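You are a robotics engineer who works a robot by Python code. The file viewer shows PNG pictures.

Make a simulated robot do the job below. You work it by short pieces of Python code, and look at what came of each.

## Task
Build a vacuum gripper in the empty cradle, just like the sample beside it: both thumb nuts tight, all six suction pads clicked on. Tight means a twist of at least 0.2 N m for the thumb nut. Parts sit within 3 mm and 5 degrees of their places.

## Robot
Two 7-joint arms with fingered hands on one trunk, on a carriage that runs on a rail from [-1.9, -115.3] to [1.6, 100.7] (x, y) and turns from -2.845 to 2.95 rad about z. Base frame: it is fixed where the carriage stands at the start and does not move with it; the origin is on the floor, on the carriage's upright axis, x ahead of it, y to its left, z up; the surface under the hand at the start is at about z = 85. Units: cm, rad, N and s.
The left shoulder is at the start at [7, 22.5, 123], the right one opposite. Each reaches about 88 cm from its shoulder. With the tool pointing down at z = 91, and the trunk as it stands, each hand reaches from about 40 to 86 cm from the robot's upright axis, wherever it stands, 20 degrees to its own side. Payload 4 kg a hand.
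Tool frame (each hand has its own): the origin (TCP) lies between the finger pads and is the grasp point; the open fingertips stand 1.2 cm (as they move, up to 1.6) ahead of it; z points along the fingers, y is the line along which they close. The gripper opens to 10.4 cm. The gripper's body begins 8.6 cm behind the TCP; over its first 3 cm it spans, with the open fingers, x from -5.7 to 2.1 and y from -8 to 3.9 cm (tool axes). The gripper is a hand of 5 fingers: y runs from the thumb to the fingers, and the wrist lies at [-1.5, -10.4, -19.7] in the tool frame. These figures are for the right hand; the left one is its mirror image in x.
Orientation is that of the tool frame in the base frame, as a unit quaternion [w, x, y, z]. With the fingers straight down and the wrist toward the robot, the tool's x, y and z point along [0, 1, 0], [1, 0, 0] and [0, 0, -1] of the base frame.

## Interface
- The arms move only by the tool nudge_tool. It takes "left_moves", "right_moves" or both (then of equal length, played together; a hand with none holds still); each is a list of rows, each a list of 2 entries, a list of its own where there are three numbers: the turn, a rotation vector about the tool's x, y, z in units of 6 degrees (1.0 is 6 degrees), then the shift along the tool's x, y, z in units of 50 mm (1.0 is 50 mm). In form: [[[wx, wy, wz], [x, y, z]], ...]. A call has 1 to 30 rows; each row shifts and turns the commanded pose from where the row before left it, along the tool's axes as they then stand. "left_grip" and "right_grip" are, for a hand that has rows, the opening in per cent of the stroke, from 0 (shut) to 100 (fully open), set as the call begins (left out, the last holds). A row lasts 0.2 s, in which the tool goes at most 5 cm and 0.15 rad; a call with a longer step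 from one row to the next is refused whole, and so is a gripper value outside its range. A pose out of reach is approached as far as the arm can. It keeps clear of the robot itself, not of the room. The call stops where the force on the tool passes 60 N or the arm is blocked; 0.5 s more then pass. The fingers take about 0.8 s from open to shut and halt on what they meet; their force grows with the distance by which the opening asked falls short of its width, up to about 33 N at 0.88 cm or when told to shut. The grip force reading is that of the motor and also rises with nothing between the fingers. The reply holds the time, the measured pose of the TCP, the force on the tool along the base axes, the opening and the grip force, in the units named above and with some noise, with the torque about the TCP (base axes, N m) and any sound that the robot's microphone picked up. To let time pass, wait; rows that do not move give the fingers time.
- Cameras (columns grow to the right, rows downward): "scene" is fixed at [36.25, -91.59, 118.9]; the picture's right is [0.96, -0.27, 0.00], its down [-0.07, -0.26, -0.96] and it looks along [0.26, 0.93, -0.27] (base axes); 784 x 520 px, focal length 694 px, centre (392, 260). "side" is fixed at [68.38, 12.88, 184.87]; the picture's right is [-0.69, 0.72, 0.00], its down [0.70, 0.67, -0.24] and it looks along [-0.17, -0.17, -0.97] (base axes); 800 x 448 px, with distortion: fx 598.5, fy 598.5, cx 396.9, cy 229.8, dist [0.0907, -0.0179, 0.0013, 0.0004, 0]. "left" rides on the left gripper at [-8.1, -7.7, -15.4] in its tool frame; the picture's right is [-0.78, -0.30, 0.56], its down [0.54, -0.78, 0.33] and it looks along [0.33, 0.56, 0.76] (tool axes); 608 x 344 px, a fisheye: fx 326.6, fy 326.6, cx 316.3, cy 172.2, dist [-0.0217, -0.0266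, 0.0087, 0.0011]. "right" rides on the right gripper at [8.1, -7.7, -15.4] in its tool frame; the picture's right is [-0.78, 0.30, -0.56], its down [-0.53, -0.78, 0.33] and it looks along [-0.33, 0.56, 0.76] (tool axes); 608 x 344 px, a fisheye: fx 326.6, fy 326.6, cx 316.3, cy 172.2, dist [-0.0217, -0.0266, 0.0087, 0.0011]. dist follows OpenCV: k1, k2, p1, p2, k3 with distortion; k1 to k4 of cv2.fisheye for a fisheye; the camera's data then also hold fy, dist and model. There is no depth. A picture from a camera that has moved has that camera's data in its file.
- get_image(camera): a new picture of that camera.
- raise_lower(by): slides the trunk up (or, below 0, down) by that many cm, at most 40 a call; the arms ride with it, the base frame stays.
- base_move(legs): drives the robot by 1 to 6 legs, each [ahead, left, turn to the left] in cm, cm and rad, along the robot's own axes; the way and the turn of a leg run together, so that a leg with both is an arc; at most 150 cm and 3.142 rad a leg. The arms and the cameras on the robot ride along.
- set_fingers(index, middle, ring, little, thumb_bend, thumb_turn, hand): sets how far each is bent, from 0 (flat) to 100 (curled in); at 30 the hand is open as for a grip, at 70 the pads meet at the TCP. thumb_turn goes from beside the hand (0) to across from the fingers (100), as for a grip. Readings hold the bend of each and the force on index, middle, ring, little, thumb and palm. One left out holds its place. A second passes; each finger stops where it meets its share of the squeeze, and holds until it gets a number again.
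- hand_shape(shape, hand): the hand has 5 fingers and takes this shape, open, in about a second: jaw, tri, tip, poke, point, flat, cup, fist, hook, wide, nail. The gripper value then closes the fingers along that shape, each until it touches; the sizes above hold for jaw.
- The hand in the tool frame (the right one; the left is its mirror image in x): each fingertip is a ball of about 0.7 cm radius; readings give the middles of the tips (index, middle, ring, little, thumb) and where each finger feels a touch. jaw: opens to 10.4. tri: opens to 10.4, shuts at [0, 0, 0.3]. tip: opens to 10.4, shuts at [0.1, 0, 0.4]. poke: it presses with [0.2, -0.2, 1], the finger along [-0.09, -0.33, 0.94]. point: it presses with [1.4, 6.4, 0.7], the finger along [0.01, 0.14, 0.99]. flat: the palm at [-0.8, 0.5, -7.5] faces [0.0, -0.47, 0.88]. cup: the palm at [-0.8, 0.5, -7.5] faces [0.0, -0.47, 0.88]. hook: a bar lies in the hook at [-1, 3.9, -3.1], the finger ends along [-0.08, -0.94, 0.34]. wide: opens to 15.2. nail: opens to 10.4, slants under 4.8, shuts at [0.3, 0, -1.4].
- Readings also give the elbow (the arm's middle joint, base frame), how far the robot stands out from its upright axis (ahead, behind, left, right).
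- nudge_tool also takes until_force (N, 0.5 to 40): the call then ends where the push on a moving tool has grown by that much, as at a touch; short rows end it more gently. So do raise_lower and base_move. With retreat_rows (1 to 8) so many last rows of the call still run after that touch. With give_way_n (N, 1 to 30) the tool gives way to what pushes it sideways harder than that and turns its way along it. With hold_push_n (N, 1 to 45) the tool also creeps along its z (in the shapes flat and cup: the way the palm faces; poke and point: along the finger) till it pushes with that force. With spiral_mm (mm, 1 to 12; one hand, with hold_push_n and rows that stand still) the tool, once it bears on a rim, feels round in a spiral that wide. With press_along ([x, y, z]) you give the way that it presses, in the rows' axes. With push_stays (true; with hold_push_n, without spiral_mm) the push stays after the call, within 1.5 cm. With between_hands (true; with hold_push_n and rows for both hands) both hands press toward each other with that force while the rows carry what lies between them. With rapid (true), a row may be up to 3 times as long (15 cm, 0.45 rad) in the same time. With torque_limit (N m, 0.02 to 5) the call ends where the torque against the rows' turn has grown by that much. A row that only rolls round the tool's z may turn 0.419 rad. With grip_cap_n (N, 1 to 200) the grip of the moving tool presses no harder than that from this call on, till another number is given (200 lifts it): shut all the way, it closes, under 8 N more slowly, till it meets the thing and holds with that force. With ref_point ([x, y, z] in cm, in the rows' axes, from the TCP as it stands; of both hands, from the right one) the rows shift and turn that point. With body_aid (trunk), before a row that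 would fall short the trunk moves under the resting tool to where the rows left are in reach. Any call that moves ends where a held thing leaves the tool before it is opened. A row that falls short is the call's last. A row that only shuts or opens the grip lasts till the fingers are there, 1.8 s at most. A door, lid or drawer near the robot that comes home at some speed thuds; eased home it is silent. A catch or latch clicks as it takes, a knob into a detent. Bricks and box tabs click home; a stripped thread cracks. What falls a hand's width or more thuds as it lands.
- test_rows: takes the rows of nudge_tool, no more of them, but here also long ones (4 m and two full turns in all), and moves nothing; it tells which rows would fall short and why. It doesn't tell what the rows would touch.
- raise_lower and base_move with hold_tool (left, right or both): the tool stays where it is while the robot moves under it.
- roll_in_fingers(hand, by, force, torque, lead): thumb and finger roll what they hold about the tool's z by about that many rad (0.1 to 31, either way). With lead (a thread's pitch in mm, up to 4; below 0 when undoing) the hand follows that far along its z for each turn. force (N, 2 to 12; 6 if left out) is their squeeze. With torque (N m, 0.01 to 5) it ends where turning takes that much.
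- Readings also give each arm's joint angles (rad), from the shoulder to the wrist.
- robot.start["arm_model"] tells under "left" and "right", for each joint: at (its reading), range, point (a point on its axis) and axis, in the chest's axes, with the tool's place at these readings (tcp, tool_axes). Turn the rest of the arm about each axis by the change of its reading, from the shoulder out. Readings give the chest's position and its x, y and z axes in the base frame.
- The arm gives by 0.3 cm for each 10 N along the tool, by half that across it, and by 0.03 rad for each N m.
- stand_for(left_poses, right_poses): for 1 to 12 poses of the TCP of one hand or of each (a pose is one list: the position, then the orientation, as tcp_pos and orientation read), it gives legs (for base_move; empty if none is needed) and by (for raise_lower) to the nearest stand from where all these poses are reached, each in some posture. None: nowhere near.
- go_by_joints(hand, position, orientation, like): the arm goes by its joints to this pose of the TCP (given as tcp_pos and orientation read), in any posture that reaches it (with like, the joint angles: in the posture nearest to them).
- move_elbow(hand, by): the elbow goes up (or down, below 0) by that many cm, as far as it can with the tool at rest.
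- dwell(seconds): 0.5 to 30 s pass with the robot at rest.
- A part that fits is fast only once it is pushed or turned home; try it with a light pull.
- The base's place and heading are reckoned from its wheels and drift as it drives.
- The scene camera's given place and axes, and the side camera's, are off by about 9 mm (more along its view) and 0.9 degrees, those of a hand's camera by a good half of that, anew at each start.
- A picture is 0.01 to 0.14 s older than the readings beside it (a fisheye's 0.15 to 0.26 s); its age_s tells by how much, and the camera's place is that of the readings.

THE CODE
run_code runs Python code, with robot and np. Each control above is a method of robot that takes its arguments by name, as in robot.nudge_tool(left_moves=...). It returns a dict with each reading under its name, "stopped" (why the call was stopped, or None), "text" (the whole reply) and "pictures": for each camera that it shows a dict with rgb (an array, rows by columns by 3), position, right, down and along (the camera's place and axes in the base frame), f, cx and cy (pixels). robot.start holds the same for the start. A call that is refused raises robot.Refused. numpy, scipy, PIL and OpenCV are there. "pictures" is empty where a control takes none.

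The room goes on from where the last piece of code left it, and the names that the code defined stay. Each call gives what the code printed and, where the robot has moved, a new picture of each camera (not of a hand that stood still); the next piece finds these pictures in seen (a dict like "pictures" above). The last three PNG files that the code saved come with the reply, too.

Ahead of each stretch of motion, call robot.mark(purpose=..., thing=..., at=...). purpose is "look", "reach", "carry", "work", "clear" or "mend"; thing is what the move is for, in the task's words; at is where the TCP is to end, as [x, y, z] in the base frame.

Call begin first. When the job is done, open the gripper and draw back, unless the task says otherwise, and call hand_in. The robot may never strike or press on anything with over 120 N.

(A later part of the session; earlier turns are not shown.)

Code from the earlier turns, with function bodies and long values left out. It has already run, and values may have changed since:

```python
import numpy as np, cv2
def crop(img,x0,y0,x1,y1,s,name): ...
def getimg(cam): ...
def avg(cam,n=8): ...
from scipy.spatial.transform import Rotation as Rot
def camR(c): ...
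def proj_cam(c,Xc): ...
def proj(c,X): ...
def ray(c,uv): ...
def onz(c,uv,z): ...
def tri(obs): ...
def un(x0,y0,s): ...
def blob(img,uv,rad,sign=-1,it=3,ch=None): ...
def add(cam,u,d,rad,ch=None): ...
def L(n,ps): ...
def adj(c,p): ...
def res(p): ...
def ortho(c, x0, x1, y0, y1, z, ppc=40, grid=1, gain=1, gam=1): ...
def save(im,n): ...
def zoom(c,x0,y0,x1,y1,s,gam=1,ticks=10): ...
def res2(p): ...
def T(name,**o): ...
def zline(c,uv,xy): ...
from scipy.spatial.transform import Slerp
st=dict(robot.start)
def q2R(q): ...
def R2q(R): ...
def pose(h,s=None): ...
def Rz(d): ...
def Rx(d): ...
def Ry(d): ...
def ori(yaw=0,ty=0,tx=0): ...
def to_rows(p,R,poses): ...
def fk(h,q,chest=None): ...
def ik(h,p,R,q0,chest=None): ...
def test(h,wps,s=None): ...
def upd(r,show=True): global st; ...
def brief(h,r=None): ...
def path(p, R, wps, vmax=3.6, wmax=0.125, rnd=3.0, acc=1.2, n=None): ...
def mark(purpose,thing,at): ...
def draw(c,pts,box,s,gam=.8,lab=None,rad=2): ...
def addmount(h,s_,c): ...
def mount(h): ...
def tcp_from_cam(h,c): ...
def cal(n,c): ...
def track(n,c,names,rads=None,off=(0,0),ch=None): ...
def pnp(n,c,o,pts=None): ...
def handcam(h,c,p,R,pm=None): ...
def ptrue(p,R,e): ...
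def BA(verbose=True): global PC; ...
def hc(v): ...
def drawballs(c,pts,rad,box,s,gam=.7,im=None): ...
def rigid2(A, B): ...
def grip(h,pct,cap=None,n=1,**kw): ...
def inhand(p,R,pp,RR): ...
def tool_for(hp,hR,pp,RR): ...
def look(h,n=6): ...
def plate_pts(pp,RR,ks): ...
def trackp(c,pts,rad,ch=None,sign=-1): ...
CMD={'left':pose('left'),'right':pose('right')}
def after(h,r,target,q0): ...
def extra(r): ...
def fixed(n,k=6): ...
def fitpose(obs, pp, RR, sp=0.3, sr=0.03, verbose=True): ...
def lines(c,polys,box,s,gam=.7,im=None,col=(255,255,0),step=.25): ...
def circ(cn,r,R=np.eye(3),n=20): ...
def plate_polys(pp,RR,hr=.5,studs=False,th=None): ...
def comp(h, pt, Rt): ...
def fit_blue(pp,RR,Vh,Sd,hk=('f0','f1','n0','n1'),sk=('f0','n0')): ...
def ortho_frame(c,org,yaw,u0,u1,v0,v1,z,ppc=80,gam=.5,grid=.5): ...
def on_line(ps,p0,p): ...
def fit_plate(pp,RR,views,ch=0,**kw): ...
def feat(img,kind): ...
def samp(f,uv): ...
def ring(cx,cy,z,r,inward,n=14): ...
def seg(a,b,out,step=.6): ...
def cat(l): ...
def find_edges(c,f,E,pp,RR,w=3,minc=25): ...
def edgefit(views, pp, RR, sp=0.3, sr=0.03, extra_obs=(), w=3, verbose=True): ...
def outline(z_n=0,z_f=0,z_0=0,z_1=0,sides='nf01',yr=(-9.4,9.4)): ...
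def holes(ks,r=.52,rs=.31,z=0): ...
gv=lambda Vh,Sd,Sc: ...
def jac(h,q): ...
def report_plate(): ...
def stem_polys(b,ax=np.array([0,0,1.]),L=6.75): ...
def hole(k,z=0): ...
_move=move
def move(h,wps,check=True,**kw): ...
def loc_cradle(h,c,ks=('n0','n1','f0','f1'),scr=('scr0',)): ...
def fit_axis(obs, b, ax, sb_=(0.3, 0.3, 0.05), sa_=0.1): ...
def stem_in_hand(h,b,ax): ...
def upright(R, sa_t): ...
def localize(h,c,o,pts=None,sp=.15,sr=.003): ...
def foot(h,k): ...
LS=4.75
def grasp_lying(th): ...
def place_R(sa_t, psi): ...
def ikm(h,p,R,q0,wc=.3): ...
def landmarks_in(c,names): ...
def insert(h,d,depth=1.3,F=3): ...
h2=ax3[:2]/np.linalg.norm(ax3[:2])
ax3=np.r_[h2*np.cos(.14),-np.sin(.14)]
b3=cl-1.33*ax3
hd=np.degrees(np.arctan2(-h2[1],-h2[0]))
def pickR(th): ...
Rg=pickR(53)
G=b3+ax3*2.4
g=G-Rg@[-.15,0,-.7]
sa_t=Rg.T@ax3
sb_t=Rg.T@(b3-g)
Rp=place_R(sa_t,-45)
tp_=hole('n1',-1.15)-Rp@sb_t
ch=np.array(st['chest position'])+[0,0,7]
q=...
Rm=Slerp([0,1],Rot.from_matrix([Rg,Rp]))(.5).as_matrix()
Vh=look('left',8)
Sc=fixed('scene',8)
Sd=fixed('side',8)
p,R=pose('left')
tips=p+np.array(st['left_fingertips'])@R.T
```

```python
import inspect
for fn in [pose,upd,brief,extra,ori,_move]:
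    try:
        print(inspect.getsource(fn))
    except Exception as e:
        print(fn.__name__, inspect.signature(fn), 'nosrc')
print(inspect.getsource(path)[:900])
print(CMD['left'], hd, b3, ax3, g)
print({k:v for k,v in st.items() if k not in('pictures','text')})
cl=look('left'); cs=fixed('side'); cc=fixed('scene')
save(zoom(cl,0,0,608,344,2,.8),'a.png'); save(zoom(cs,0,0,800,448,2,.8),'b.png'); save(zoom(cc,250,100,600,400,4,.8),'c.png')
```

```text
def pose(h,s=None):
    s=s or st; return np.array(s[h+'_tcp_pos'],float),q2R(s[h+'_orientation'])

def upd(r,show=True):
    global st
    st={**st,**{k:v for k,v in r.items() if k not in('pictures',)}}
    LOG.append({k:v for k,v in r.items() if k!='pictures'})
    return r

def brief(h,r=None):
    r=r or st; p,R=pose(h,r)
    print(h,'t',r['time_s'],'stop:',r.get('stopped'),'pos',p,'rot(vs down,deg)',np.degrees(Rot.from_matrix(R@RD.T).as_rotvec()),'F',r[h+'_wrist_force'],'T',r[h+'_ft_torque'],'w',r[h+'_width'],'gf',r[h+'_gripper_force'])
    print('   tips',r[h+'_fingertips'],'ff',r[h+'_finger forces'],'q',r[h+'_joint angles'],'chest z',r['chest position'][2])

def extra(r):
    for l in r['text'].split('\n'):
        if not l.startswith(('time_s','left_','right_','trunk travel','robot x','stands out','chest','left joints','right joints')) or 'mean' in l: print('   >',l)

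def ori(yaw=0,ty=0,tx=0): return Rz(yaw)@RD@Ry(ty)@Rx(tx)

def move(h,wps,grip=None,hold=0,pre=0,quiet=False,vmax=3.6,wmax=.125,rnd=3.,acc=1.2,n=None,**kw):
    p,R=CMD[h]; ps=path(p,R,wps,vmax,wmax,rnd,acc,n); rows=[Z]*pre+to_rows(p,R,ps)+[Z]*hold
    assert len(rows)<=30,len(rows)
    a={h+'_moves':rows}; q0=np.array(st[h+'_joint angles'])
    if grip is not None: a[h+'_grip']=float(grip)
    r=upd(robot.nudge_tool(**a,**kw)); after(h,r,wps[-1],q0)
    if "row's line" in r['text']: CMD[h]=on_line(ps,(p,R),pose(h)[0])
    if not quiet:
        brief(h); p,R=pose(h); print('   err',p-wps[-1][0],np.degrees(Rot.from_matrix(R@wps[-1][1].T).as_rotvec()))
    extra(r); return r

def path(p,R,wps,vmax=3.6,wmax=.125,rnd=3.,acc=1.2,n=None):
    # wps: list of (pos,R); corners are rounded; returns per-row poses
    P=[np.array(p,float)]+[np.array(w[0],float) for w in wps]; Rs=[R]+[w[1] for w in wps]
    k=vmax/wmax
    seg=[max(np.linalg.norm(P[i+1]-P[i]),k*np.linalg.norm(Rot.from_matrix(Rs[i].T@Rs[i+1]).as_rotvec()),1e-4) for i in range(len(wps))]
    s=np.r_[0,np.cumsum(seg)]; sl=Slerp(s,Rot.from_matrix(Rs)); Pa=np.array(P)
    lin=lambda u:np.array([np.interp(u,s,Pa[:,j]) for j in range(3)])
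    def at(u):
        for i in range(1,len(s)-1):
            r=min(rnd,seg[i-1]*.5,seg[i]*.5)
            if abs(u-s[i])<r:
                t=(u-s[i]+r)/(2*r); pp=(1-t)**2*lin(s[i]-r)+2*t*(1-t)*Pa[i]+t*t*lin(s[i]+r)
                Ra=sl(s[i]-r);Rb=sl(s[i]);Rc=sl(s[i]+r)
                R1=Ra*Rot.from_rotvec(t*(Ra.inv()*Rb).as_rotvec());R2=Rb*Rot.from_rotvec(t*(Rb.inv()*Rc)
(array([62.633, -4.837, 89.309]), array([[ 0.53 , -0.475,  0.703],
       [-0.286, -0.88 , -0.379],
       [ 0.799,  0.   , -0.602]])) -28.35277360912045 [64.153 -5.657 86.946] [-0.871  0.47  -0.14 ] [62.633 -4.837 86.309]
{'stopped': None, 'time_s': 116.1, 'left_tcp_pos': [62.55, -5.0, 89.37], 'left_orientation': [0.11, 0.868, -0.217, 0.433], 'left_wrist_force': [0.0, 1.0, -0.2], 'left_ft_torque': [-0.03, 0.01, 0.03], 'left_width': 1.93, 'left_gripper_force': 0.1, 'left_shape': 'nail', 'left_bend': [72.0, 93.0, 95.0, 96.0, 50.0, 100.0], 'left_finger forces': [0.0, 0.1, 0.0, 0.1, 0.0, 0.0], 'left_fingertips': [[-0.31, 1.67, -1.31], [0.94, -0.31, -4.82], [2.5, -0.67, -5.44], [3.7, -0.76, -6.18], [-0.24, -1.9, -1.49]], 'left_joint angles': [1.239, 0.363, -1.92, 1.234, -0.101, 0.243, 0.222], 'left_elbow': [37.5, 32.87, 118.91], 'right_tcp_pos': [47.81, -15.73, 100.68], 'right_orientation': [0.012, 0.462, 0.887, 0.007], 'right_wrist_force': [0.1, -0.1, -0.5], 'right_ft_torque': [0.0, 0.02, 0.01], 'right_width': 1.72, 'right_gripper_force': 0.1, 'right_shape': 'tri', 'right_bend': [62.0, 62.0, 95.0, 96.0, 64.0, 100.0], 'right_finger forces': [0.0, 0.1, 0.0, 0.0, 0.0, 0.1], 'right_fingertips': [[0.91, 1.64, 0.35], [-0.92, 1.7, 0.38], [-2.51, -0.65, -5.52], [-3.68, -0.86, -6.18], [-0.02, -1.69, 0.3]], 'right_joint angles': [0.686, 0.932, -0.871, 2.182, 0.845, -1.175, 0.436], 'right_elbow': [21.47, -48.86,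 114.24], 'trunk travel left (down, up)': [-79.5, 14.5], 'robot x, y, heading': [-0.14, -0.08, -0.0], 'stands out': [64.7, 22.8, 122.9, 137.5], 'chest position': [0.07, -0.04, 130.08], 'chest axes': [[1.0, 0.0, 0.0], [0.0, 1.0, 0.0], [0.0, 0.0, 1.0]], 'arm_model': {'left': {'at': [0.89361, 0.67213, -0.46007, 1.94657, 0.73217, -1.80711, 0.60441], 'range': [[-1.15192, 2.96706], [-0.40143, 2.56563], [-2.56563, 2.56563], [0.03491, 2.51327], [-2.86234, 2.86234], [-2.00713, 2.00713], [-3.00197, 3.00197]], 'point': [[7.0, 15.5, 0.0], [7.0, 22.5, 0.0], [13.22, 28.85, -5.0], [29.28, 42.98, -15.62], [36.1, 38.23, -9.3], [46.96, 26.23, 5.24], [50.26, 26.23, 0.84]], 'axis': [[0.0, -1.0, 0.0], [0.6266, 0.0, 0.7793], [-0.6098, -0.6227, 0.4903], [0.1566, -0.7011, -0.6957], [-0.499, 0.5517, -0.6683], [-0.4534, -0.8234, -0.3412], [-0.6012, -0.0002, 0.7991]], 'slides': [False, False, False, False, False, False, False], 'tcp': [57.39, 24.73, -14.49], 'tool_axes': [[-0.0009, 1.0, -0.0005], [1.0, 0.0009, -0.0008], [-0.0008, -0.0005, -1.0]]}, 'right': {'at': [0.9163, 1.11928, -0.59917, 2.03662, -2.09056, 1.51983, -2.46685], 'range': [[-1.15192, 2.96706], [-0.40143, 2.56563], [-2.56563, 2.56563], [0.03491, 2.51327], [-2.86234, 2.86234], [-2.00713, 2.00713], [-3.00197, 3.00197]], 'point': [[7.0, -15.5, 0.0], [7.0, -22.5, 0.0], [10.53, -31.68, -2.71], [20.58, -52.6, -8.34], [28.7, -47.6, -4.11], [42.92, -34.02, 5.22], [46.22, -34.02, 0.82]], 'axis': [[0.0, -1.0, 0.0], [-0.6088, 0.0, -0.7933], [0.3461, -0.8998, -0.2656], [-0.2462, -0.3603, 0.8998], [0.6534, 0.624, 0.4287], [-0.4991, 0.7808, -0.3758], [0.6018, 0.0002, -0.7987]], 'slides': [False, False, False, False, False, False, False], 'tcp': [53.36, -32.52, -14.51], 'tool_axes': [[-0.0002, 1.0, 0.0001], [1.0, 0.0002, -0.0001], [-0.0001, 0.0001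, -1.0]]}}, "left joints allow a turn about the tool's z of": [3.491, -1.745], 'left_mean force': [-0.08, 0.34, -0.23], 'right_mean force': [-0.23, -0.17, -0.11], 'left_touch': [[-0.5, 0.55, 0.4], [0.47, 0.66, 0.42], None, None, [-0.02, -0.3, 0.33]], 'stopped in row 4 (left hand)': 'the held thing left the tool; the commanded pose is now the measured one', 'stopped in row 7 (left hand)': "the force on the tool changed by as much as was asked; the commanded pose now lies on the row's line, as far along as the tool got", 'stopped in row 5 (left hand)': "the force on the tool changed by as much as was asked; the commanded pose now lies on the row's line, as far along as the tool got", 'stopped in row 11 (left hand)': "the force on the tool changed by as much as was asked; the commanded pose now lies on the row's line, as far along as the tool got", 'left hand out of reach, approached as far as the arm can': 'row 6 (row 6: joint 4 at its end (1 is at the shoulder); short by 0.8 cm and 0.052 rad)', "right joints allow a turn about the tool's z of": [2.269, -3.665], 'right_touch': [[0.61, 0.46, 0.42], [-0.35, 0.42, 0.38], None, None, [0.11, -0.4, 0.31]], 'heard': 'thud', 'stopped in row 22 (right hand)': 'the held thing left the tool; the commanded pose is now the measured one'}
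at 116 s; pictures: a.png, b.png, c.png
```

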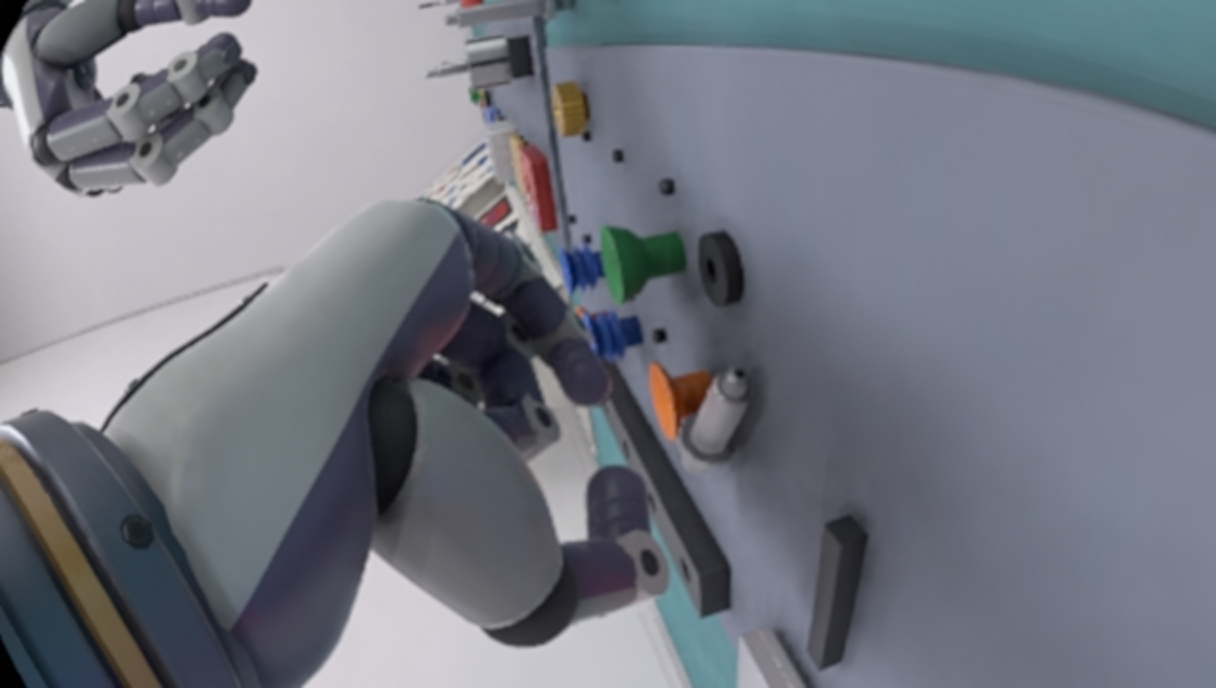

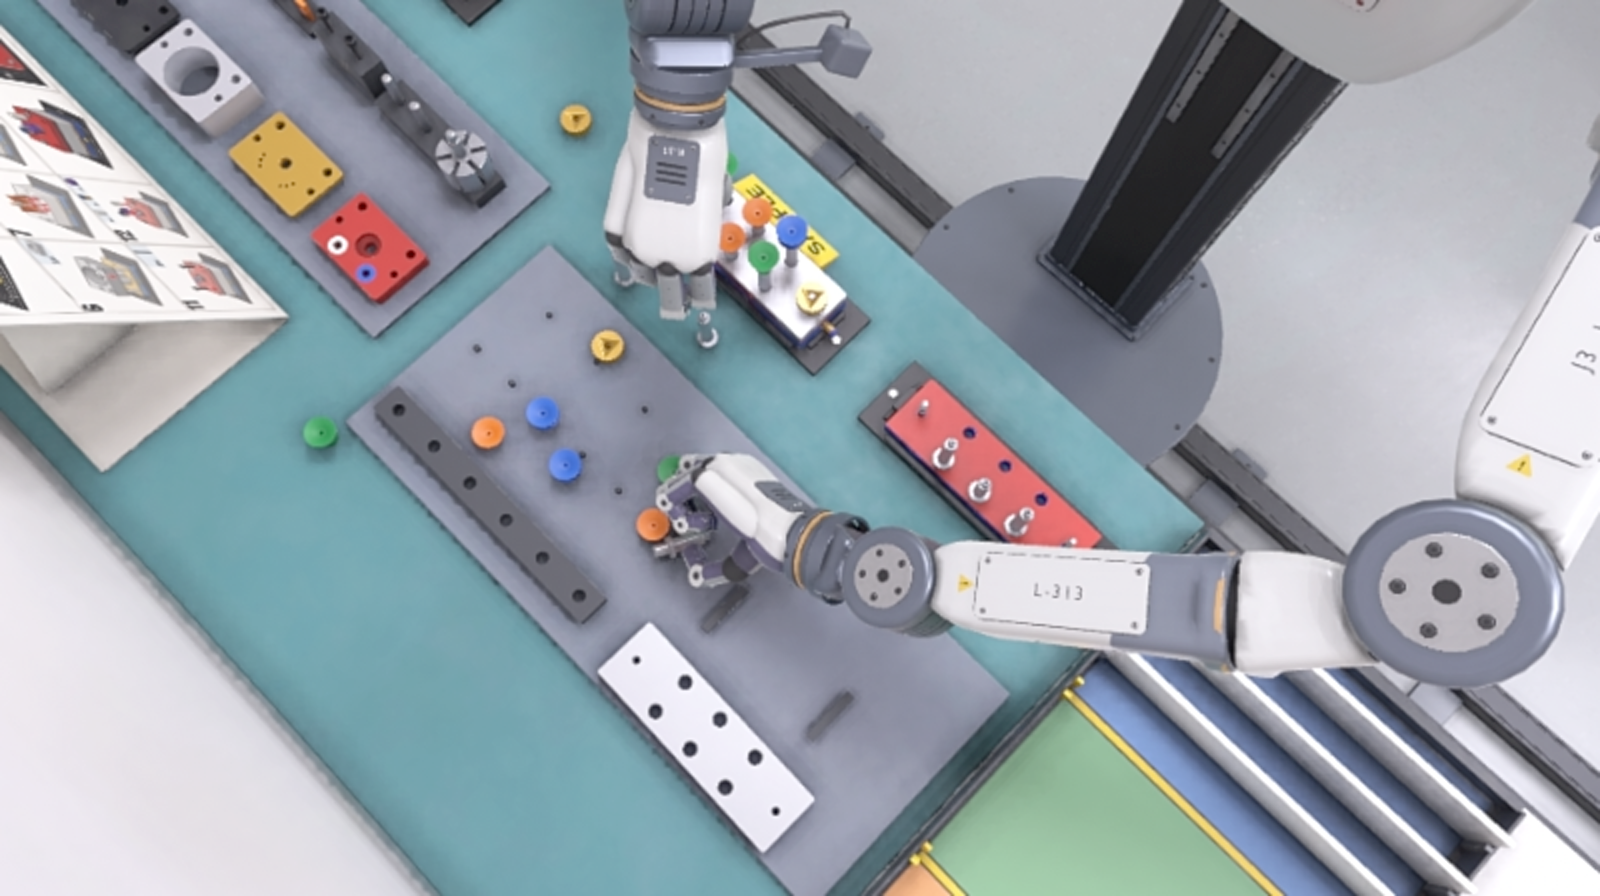

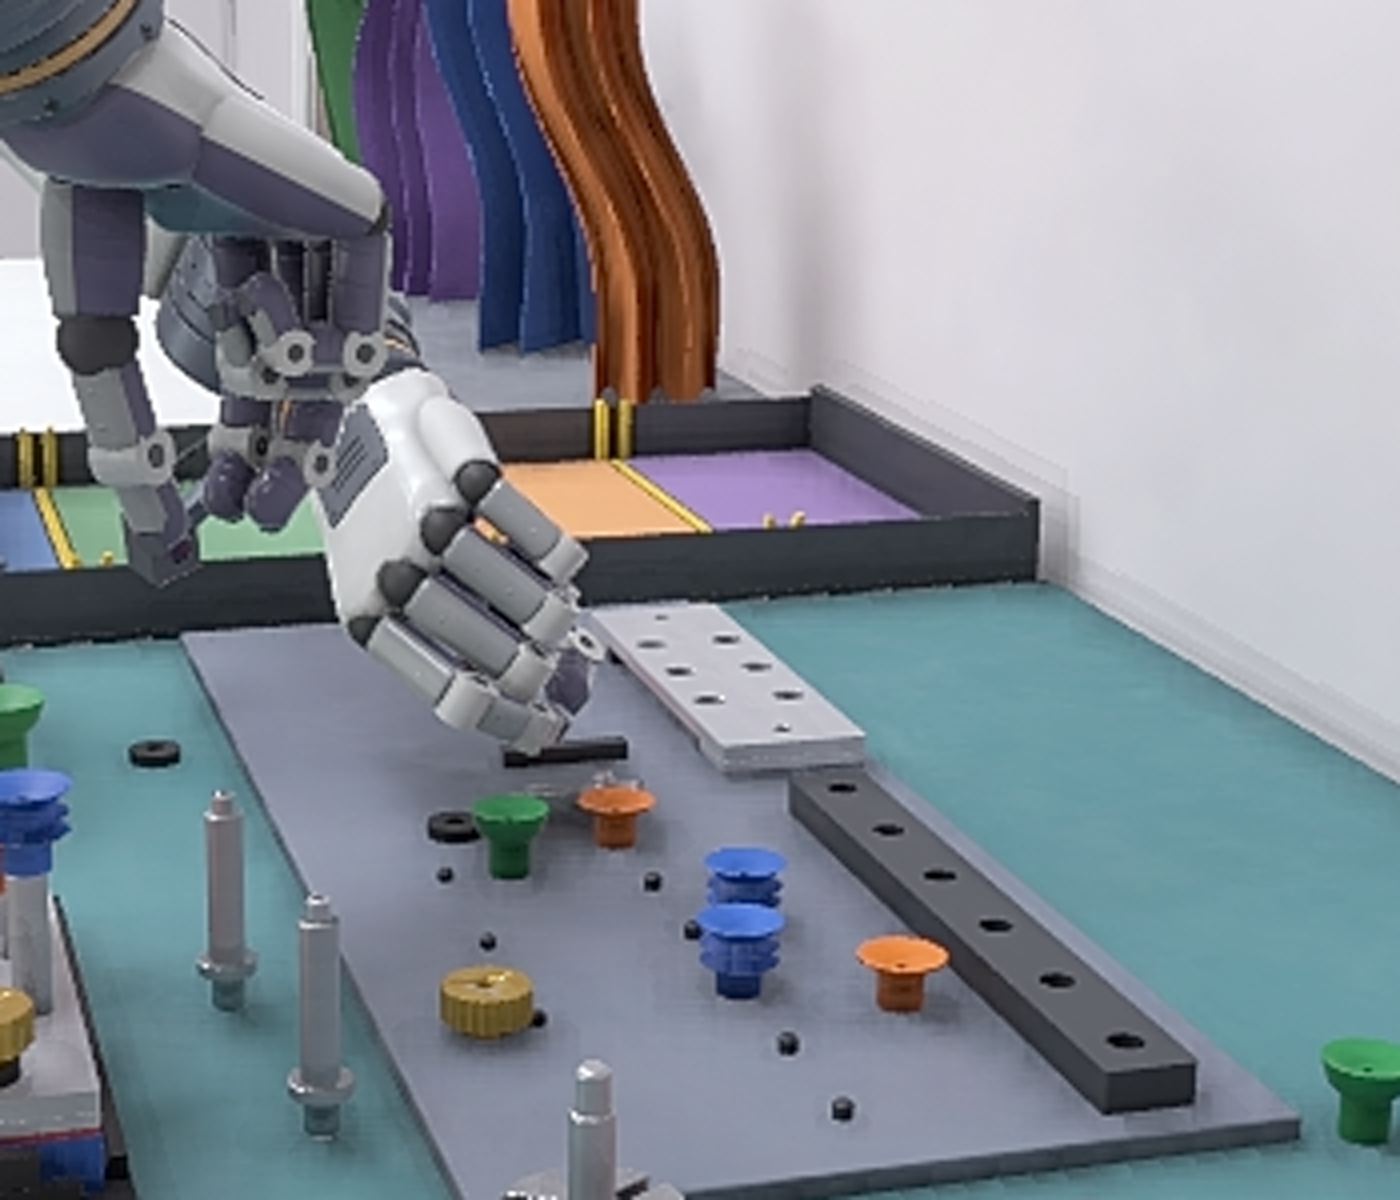

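```python
p,R=pose('left'); tips=[p+R@np.array(t) for t in st['left_fingertips']]
print(tips)
cr=look('right')
im=drawballs(cl,[tips[0],tips[4]],.7,(230,110,400,330),5)
im=lines(cl,stem_polys(b3,ax3,LS),(230,110,400,330),5,im=im); save(im,'a.png')
im=drawballs(cs,[tips[0],tips[4]],.7,(300,215,400,320),10); im=lines(cs,stem_polys(b3,ax3,LS),(300,215,400,320),10,im=im); save(im,'b.png')
save(zoom(cr,0,0,608,344,2,.8),'c.png')
```

```text
[array([60.675, -5.889, 89.914]), array([59.803, -3.165, 93.017]), array([60.364, -3.052, 94.635]), array([60.523, -3.03 , 96.039]), array([62.27 , -2.693, 90.068])]
at 116 s; pictures: a.png, b.png, c.png
```

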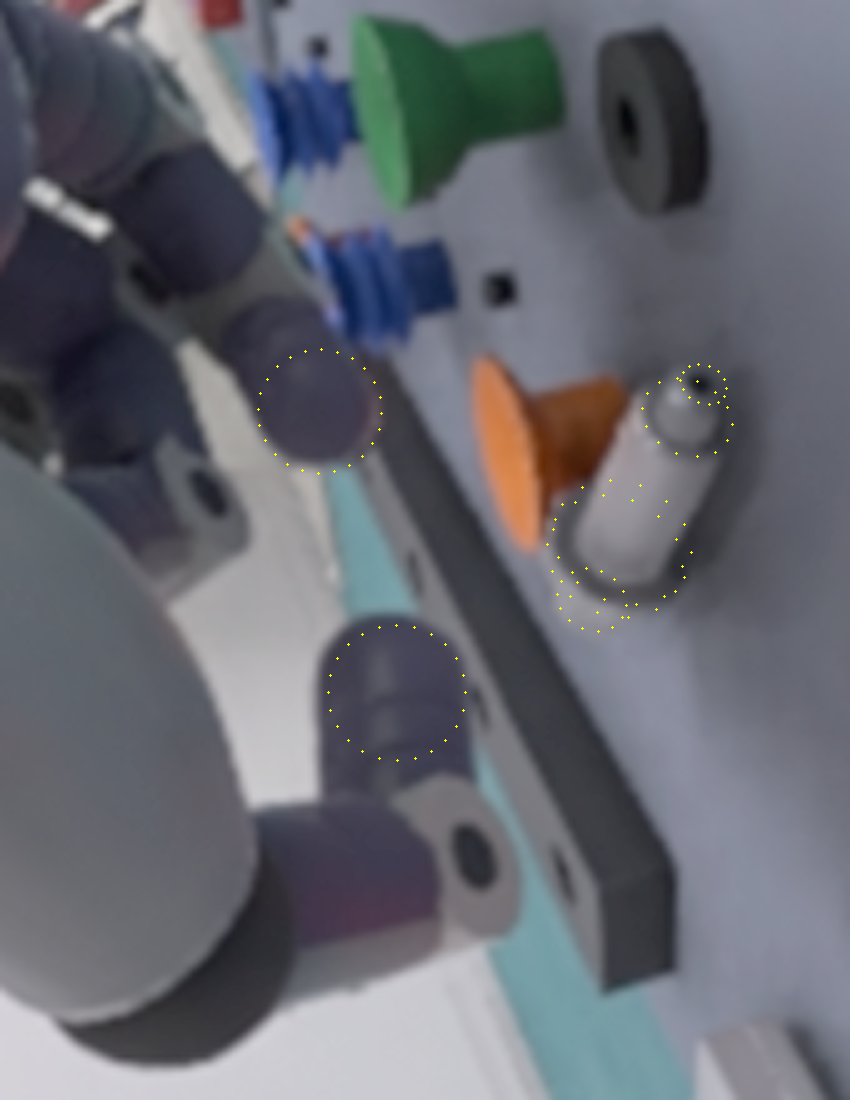

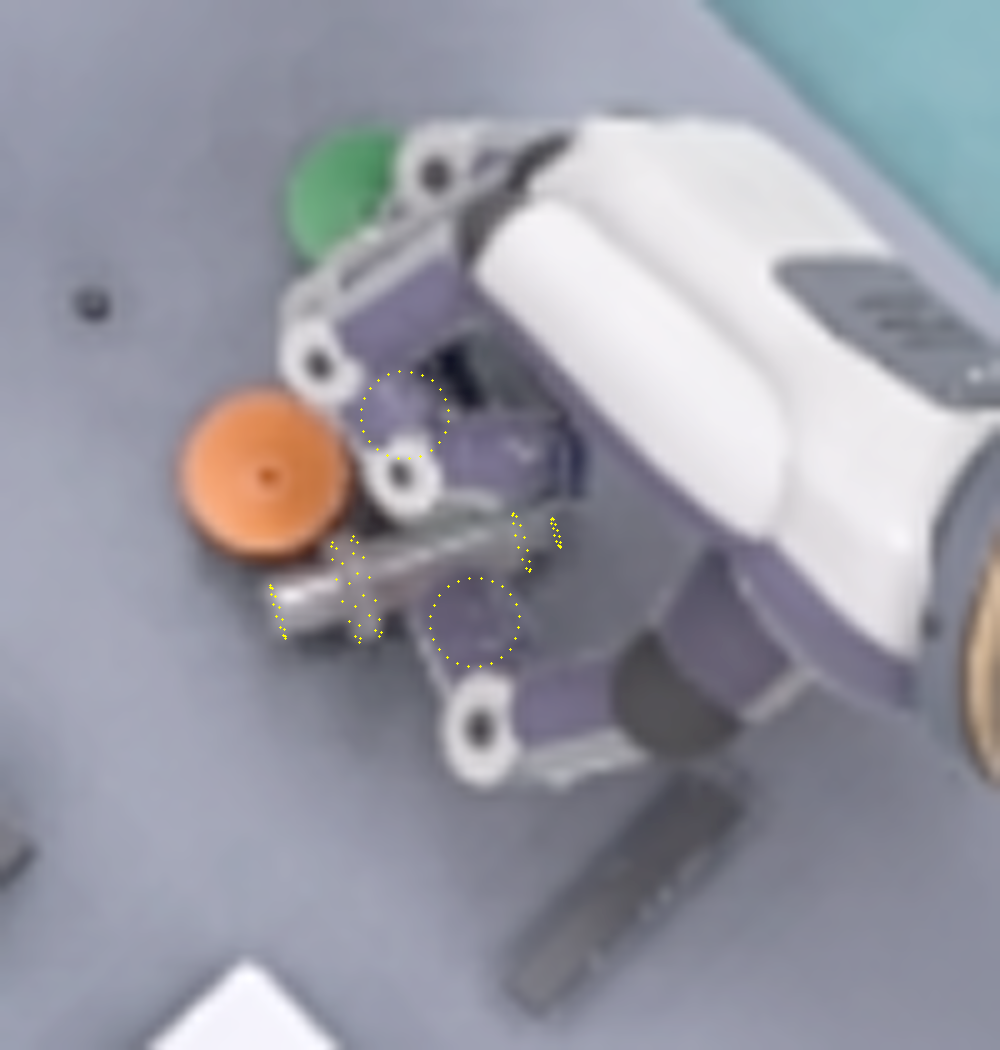

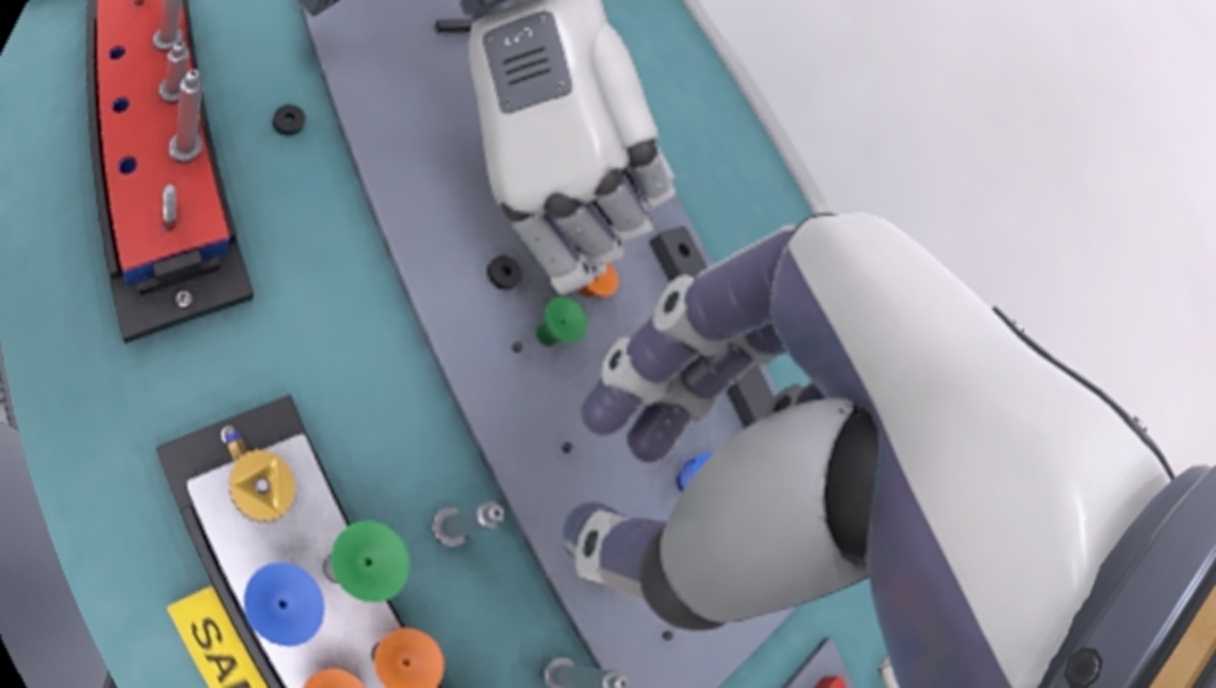

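```python
h='left'
off=CMD[h][0]-pose(h)[0]; print(off)
pin=b3+2.35*ax3
g=pin+[0,0,.05]-Rg@np.array([-.1,0,.37])+off*[1,1,0]
print(g)
mark('mend','fallen short stem',g)
move(h,[(g-2.6*Rg[:,2]+[0,0,2.1],Rg)])
upd(robot.hand_shape(shape='tip',hand=h)); brief(h)
move(h,[(g-1.6*Rg[:,2]+[0,0,.5],Rg),(g+[0,0,.4],Rg)],grip=18,pre=3,vmax=1.0,acc=.4,rnd=.8,hold=2)
cl=look('left'); p,R=pose(h); tips=[p+R@np.array(t) for t in st['left_fingertips']]; print(tips[0],tips[4])
im=drawballs(cl,[tips[0],tips[4]],.7,(230,110,400,330),5)
im=lines(cl,stem_polys(b3,ax3,LS),(230,110,400,330),5,im=im); save(im,'a.png')
cs=fixed('side');im=drawballs(cs,[tips[0],tips[4]],.7,(300,215,400,320),10); im=lines(cs,stem_polys(b3,ax3,LS),(300,215,400,320),10,im=im); save(im,'b.png')
```

```text
[ 0.083  0.163 -0.061]
[61.98  -4.277 86.97 ]
left t 117.2 stop: None pos [60.29 -3.43 90.59] rot(vs down,deg) [  32.205  -54.141 -108.182] F [0.1, 0.1, -0.7] T [-0.04, 0.03, -0.02] w 1.93 gf 0.1
   tips [[-0.31, 1.67, -1.31], [0.94, -0.31, -4.82], [2.5, -0.67, -5.44], [3.7, -0.76, -6.18], [-0.24, -1.9, -1.49]] ff [0.1, 0.0, 0.1, 0.0, 0.0, 0.1] q [1.269, 0.452, -1.937, 1.395, -0.108, 0.175, 0.223] chest z 130.08
   err [ 0.137 -0.139 -0.045] [-0.186  0.022  0.193]
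left t 118.1 stop: None pos [60.3  -3.42 90.61] rot(vs down,deg) [  32.205  -54.141 -108.182] F [0.3, 0.0, 0.4] T [0.02, 0.01, -0.01] w 9.1 gf 0.1
   tips [[0.05, 5.73, 0.27], [0.94, -0.31, -4.82], [2.5, -0.67, -5.44], [3.7, -0.76, -6.18], [-0.16, -5.82, 0.23]] ff [0.0, 0.1, 0.0, 0.1, 0.1, 0.0] q [1.269, 0.452, -1.937, 1.393, -0.106, 0.176, 0.223] chest z 130.08
left t 122.9 stop: None pos [61.87 -4.41 87.41] rot(vs down,deg) [  32.21   -54.149 -108.297] F [-0.1, -0.4, 0.1] T [0.0, -0.06, 0.02] w 1.84 gf 0.2
   tips [[-0.03, 1.52, 0.36], [0.94, -0.31, -4.82], [2.5, -0.67, -5.44], [3.62, -0.83, -6.17], [0.05, -1.75, 0.24]] ff [0.0, 0.1, 0.0, 0.1, 0.1, 0.0] q [1.183, 0.372, -1.89, 1.216, -0.119, 0.25, 0.185] chest z 130.08
   err [-0.11  -0.133  0.04 ] [-0.136  0.01   0.094]
   > left_mean force: [-0.21, -0.28, -0.26]
   > right_mean force: [-0.17, -0.09, -0.23]
[61.388 -5.877 87.173] [62.894 -2.974 87.302]
at 123 s; pictures: scene, left, side, a.png, b.png
```

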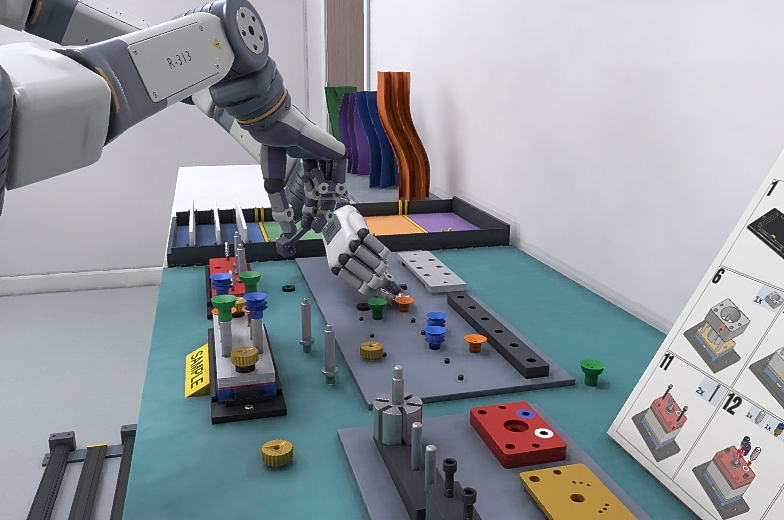

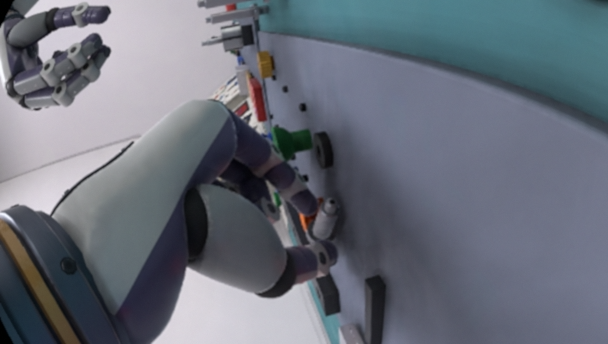

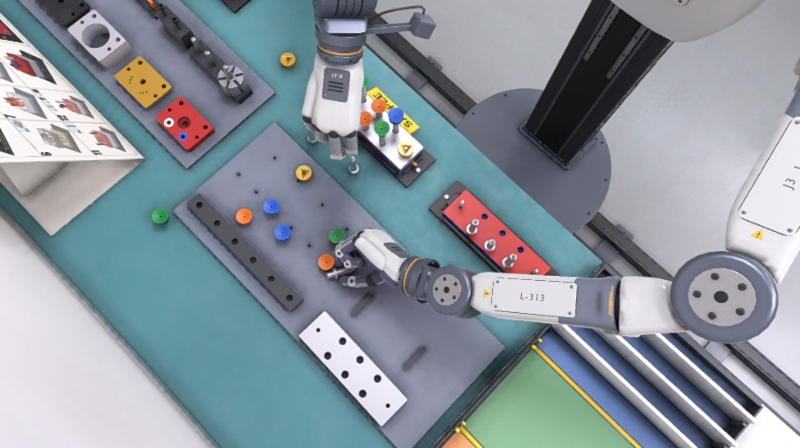

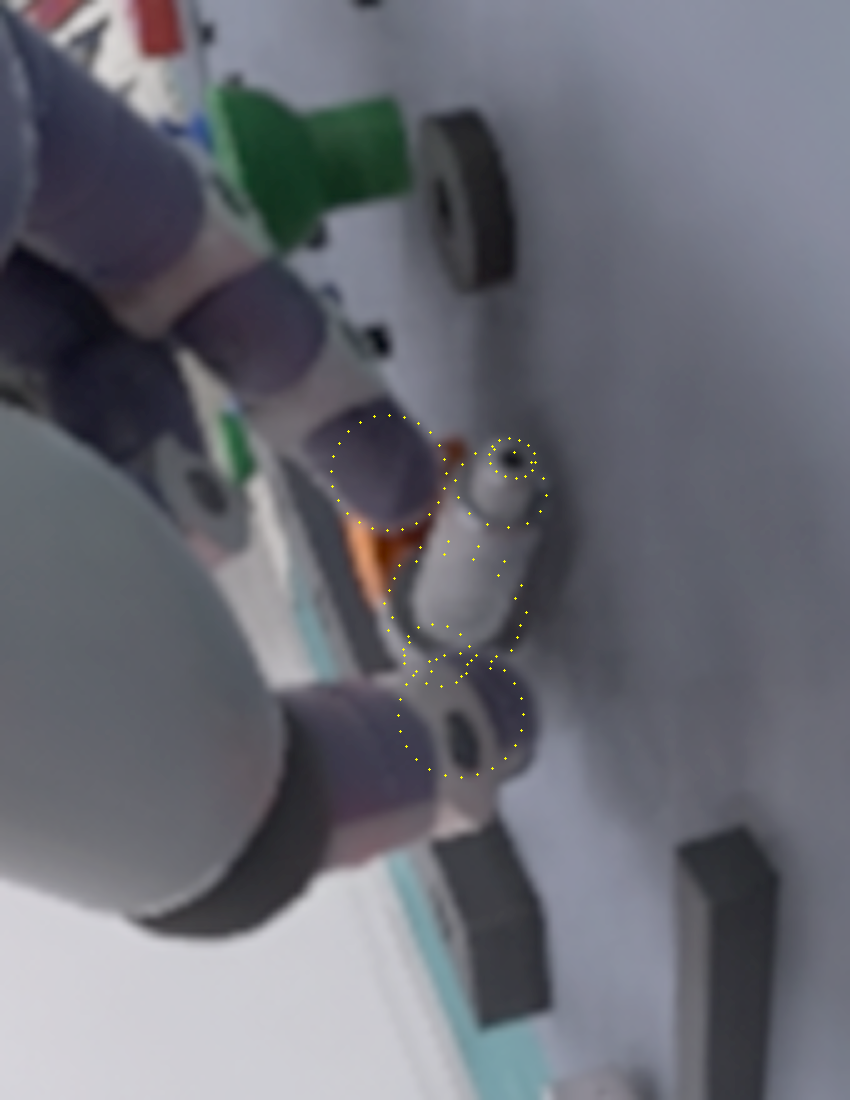

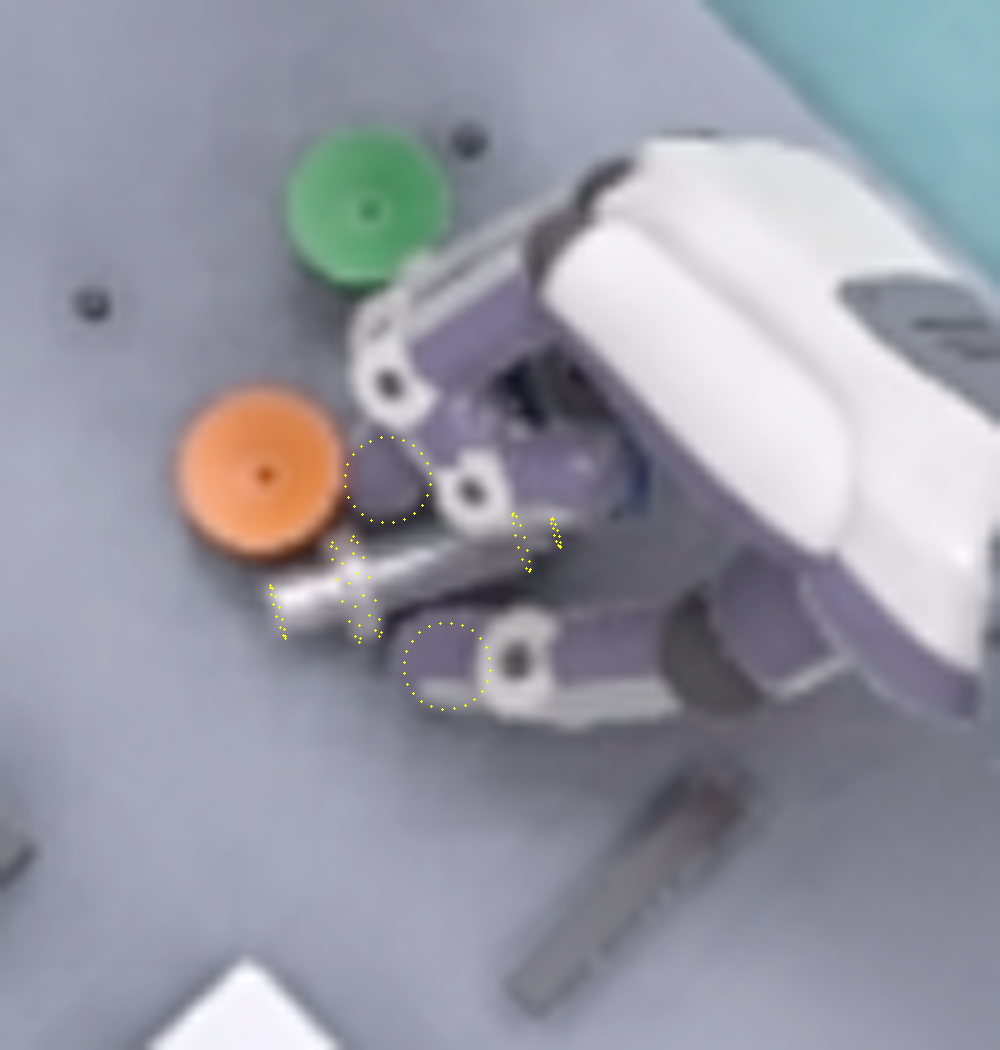

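```python
pc,Rc=CMD[h]; z0=pc[2]
r=move(h,[(pc+[0,0,-.68]-.05*Rc[:,1],Rc)],vmax=.2,acc=.1,until_force=2.0,hold=1)
print('down',z0-CMD[h][0][2], r['stopped'], r.get('left_touch'))
r=grip(h,0,cap=4); extra(r); print(r.get('left_touch'))
```

```text
left t 124.5 stop: None pos [61.97 -4.39 86.81] rot(vs down,deg) [  32.21   -54.149 -108.297] F [0.7, -0.2, 1.5] T [0.01, -0.02, -0.02] w 1.86 gf 0.1
   tips [[-0.03, 1.52, 0.36], [0.94, -0.31, -4.82], [2.5, -0.67, -5.44], [3.62, -0.83, -6.17], [0.05, -1.75, 0.24]] ff [0.0, 0.0, 0.0, 0.1, 0.7, 0.1] q [1.168, 0.365, -1.88, 1.197, -0.122, 0.26, 0.175] chest z 130.08
   err [-0.034 -0.157  0.12 ] [-0.136  0.01   0.094]
down 0.6800000000000068 None [None, None, None, None, [-0.27, -2.06, 1.26]]
left t 125.5 stop: None pos [61.94 -4.41 86.84] rot(vs down,deg) [  32.317  -54.061 -108.422] F [0.1, -0.6, 2.9] T [-0.05, 0.02, 0.04] w 0.52 gf 4.0
   tips [[-0.15, 1.12, 0.5], [0.85, -0.39, -4.93], [2.47, -0.76, -5.65], [3.65, -0.8, -6.36], [0.07, -1.05, 0.32]] ff [6.1, 0.0, 0.0, 0.1, 3.3, 0.1] q [1.166, 0.367, -1.88, 1.199, -0.12, 0.258, 0.175] chest z 130.09
   > left_mean force: [-0.16, -0.18, 1.83]
   > right_mean force: [-0.06, 0.02, 0.15]
[[-0.25, 1.05, 0.75], None, None, None, [-0.05, -0.48, 0.36]]
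at 125 s; pictures: scene, left, side
```

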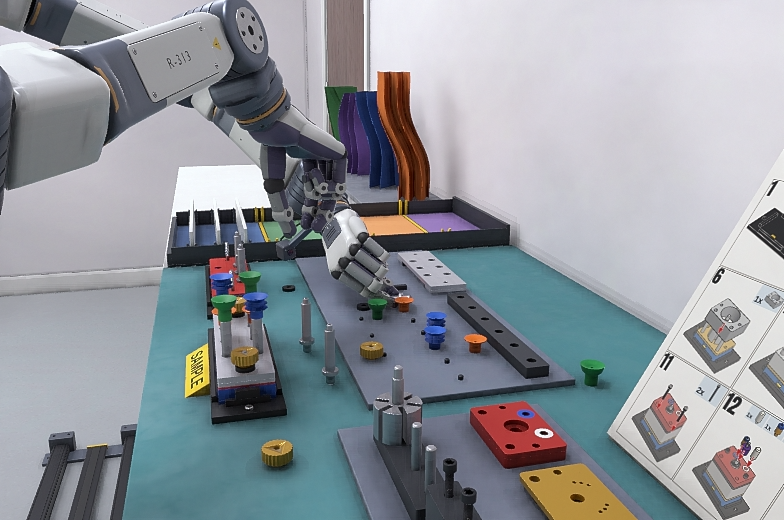

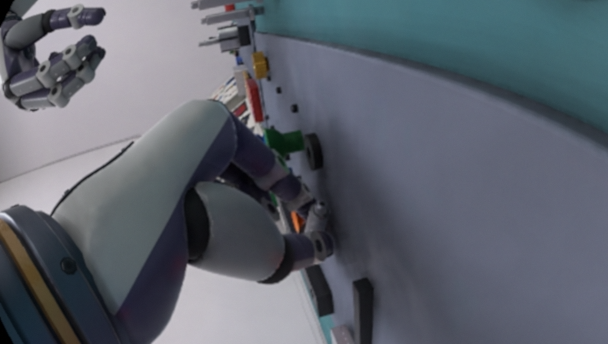

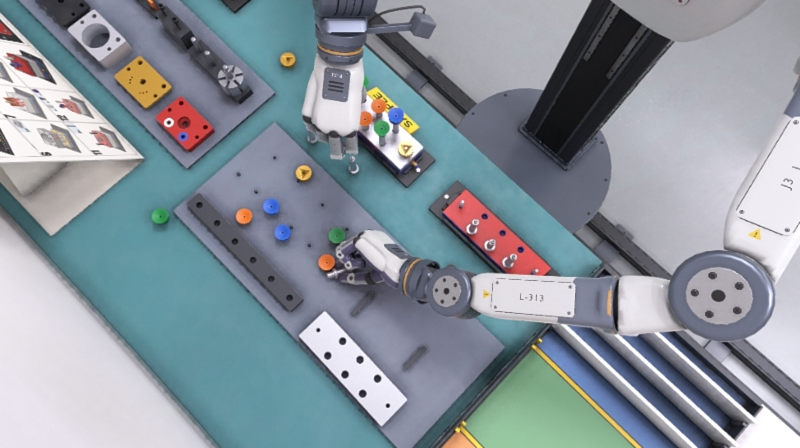

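```python
p,R=pose(h); tp=np.array(st['left_fingertips'])
sat=R.T@ax3; sbt=R.T@(b3-p); print(sat,sbt, sbt+2.35*sat)
cl=look('left'); tips=[p+R@t for t in tp]
im=drawballs(cl,[tips[0],tips[4]],.7,(260,160,380,280),8)
im=lines(cl,stem_polys(b3,ax3,LS),(260,160,380,280),8,im=im); save(im,'a.png')
cs=fixed('side');im=drawballs(cs,[tips[0],tips[4]],.7,(300,235,380,300),12); im=lines(cs,stem_polys(b3,ax3,LS),(300,235,380,300),12,im=im); save(im,'b.png')
pc,Rc=CMD[h]
R45=place_R(sat,-45); Rm=Slerp([0,1],Rot.from_matrix([Rc,R45]))(.5).as_matrix(); print(Rm)
for psi in(-45,-35,-25):
    Rp=place_R(sat,psi); pp=hole('n1',.55)-Rp@sbt
    wps=[(pc+[0,0,1.2]-.25*Rc[:,1],Rc),(pc+[-2,1.5,7],Rc),(np.array([47,5,99.]),Rm),(pp+[-1,0,6],Rp),(pp,Rp),(pp-[0,0,1.8],Rp)]
    print(psi,pp,test(h,wps)[:300])
```

```text
[-0.707 -0.001 -0.707] [1.612 0.049 1.965] [-0.05   0.047  0.303]
[[ 0.557  0.587  0.587]
 [ 0.829 -0.436 -0.35 ]
 [ 0.051  0.682 -0.73 ]]
-45 [38.835 10.307 90.799] every row is in reach
left fingertips at the last pose, as now bent (base frame): [[40.0, 10.9, 88.5], [35.8, 13.1, 91.7], [34.3, 14.1, 91.1], [33.4, 14.9, 90.7], [38.3, 9.5, 88.6]]
-35 [38.814 10.269 90.799] every row is in reach
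left fingertips at the last pose, as now bent (base frame): [[39.9, 11.1, 88.6], [35.3, 12.5, 91.7], [33.8, 13.2, 91.1], [32.7, 13.8, 90.7], [38.5, 9.4, 88.6]]
-25 [38.799 10.227 90.799] every row is in reach
left fingertips at the last pose, as now bent (base frame): [[39.7, 11.2, 88.6], [35.0, 11.8, 91.7], [33.4, 12.2, 91.1], [32.2, 12.6, 90.8], [38.6, 9.3, 88.6]]
at 125 s; pictures: scene, side, a.png, b.png
```

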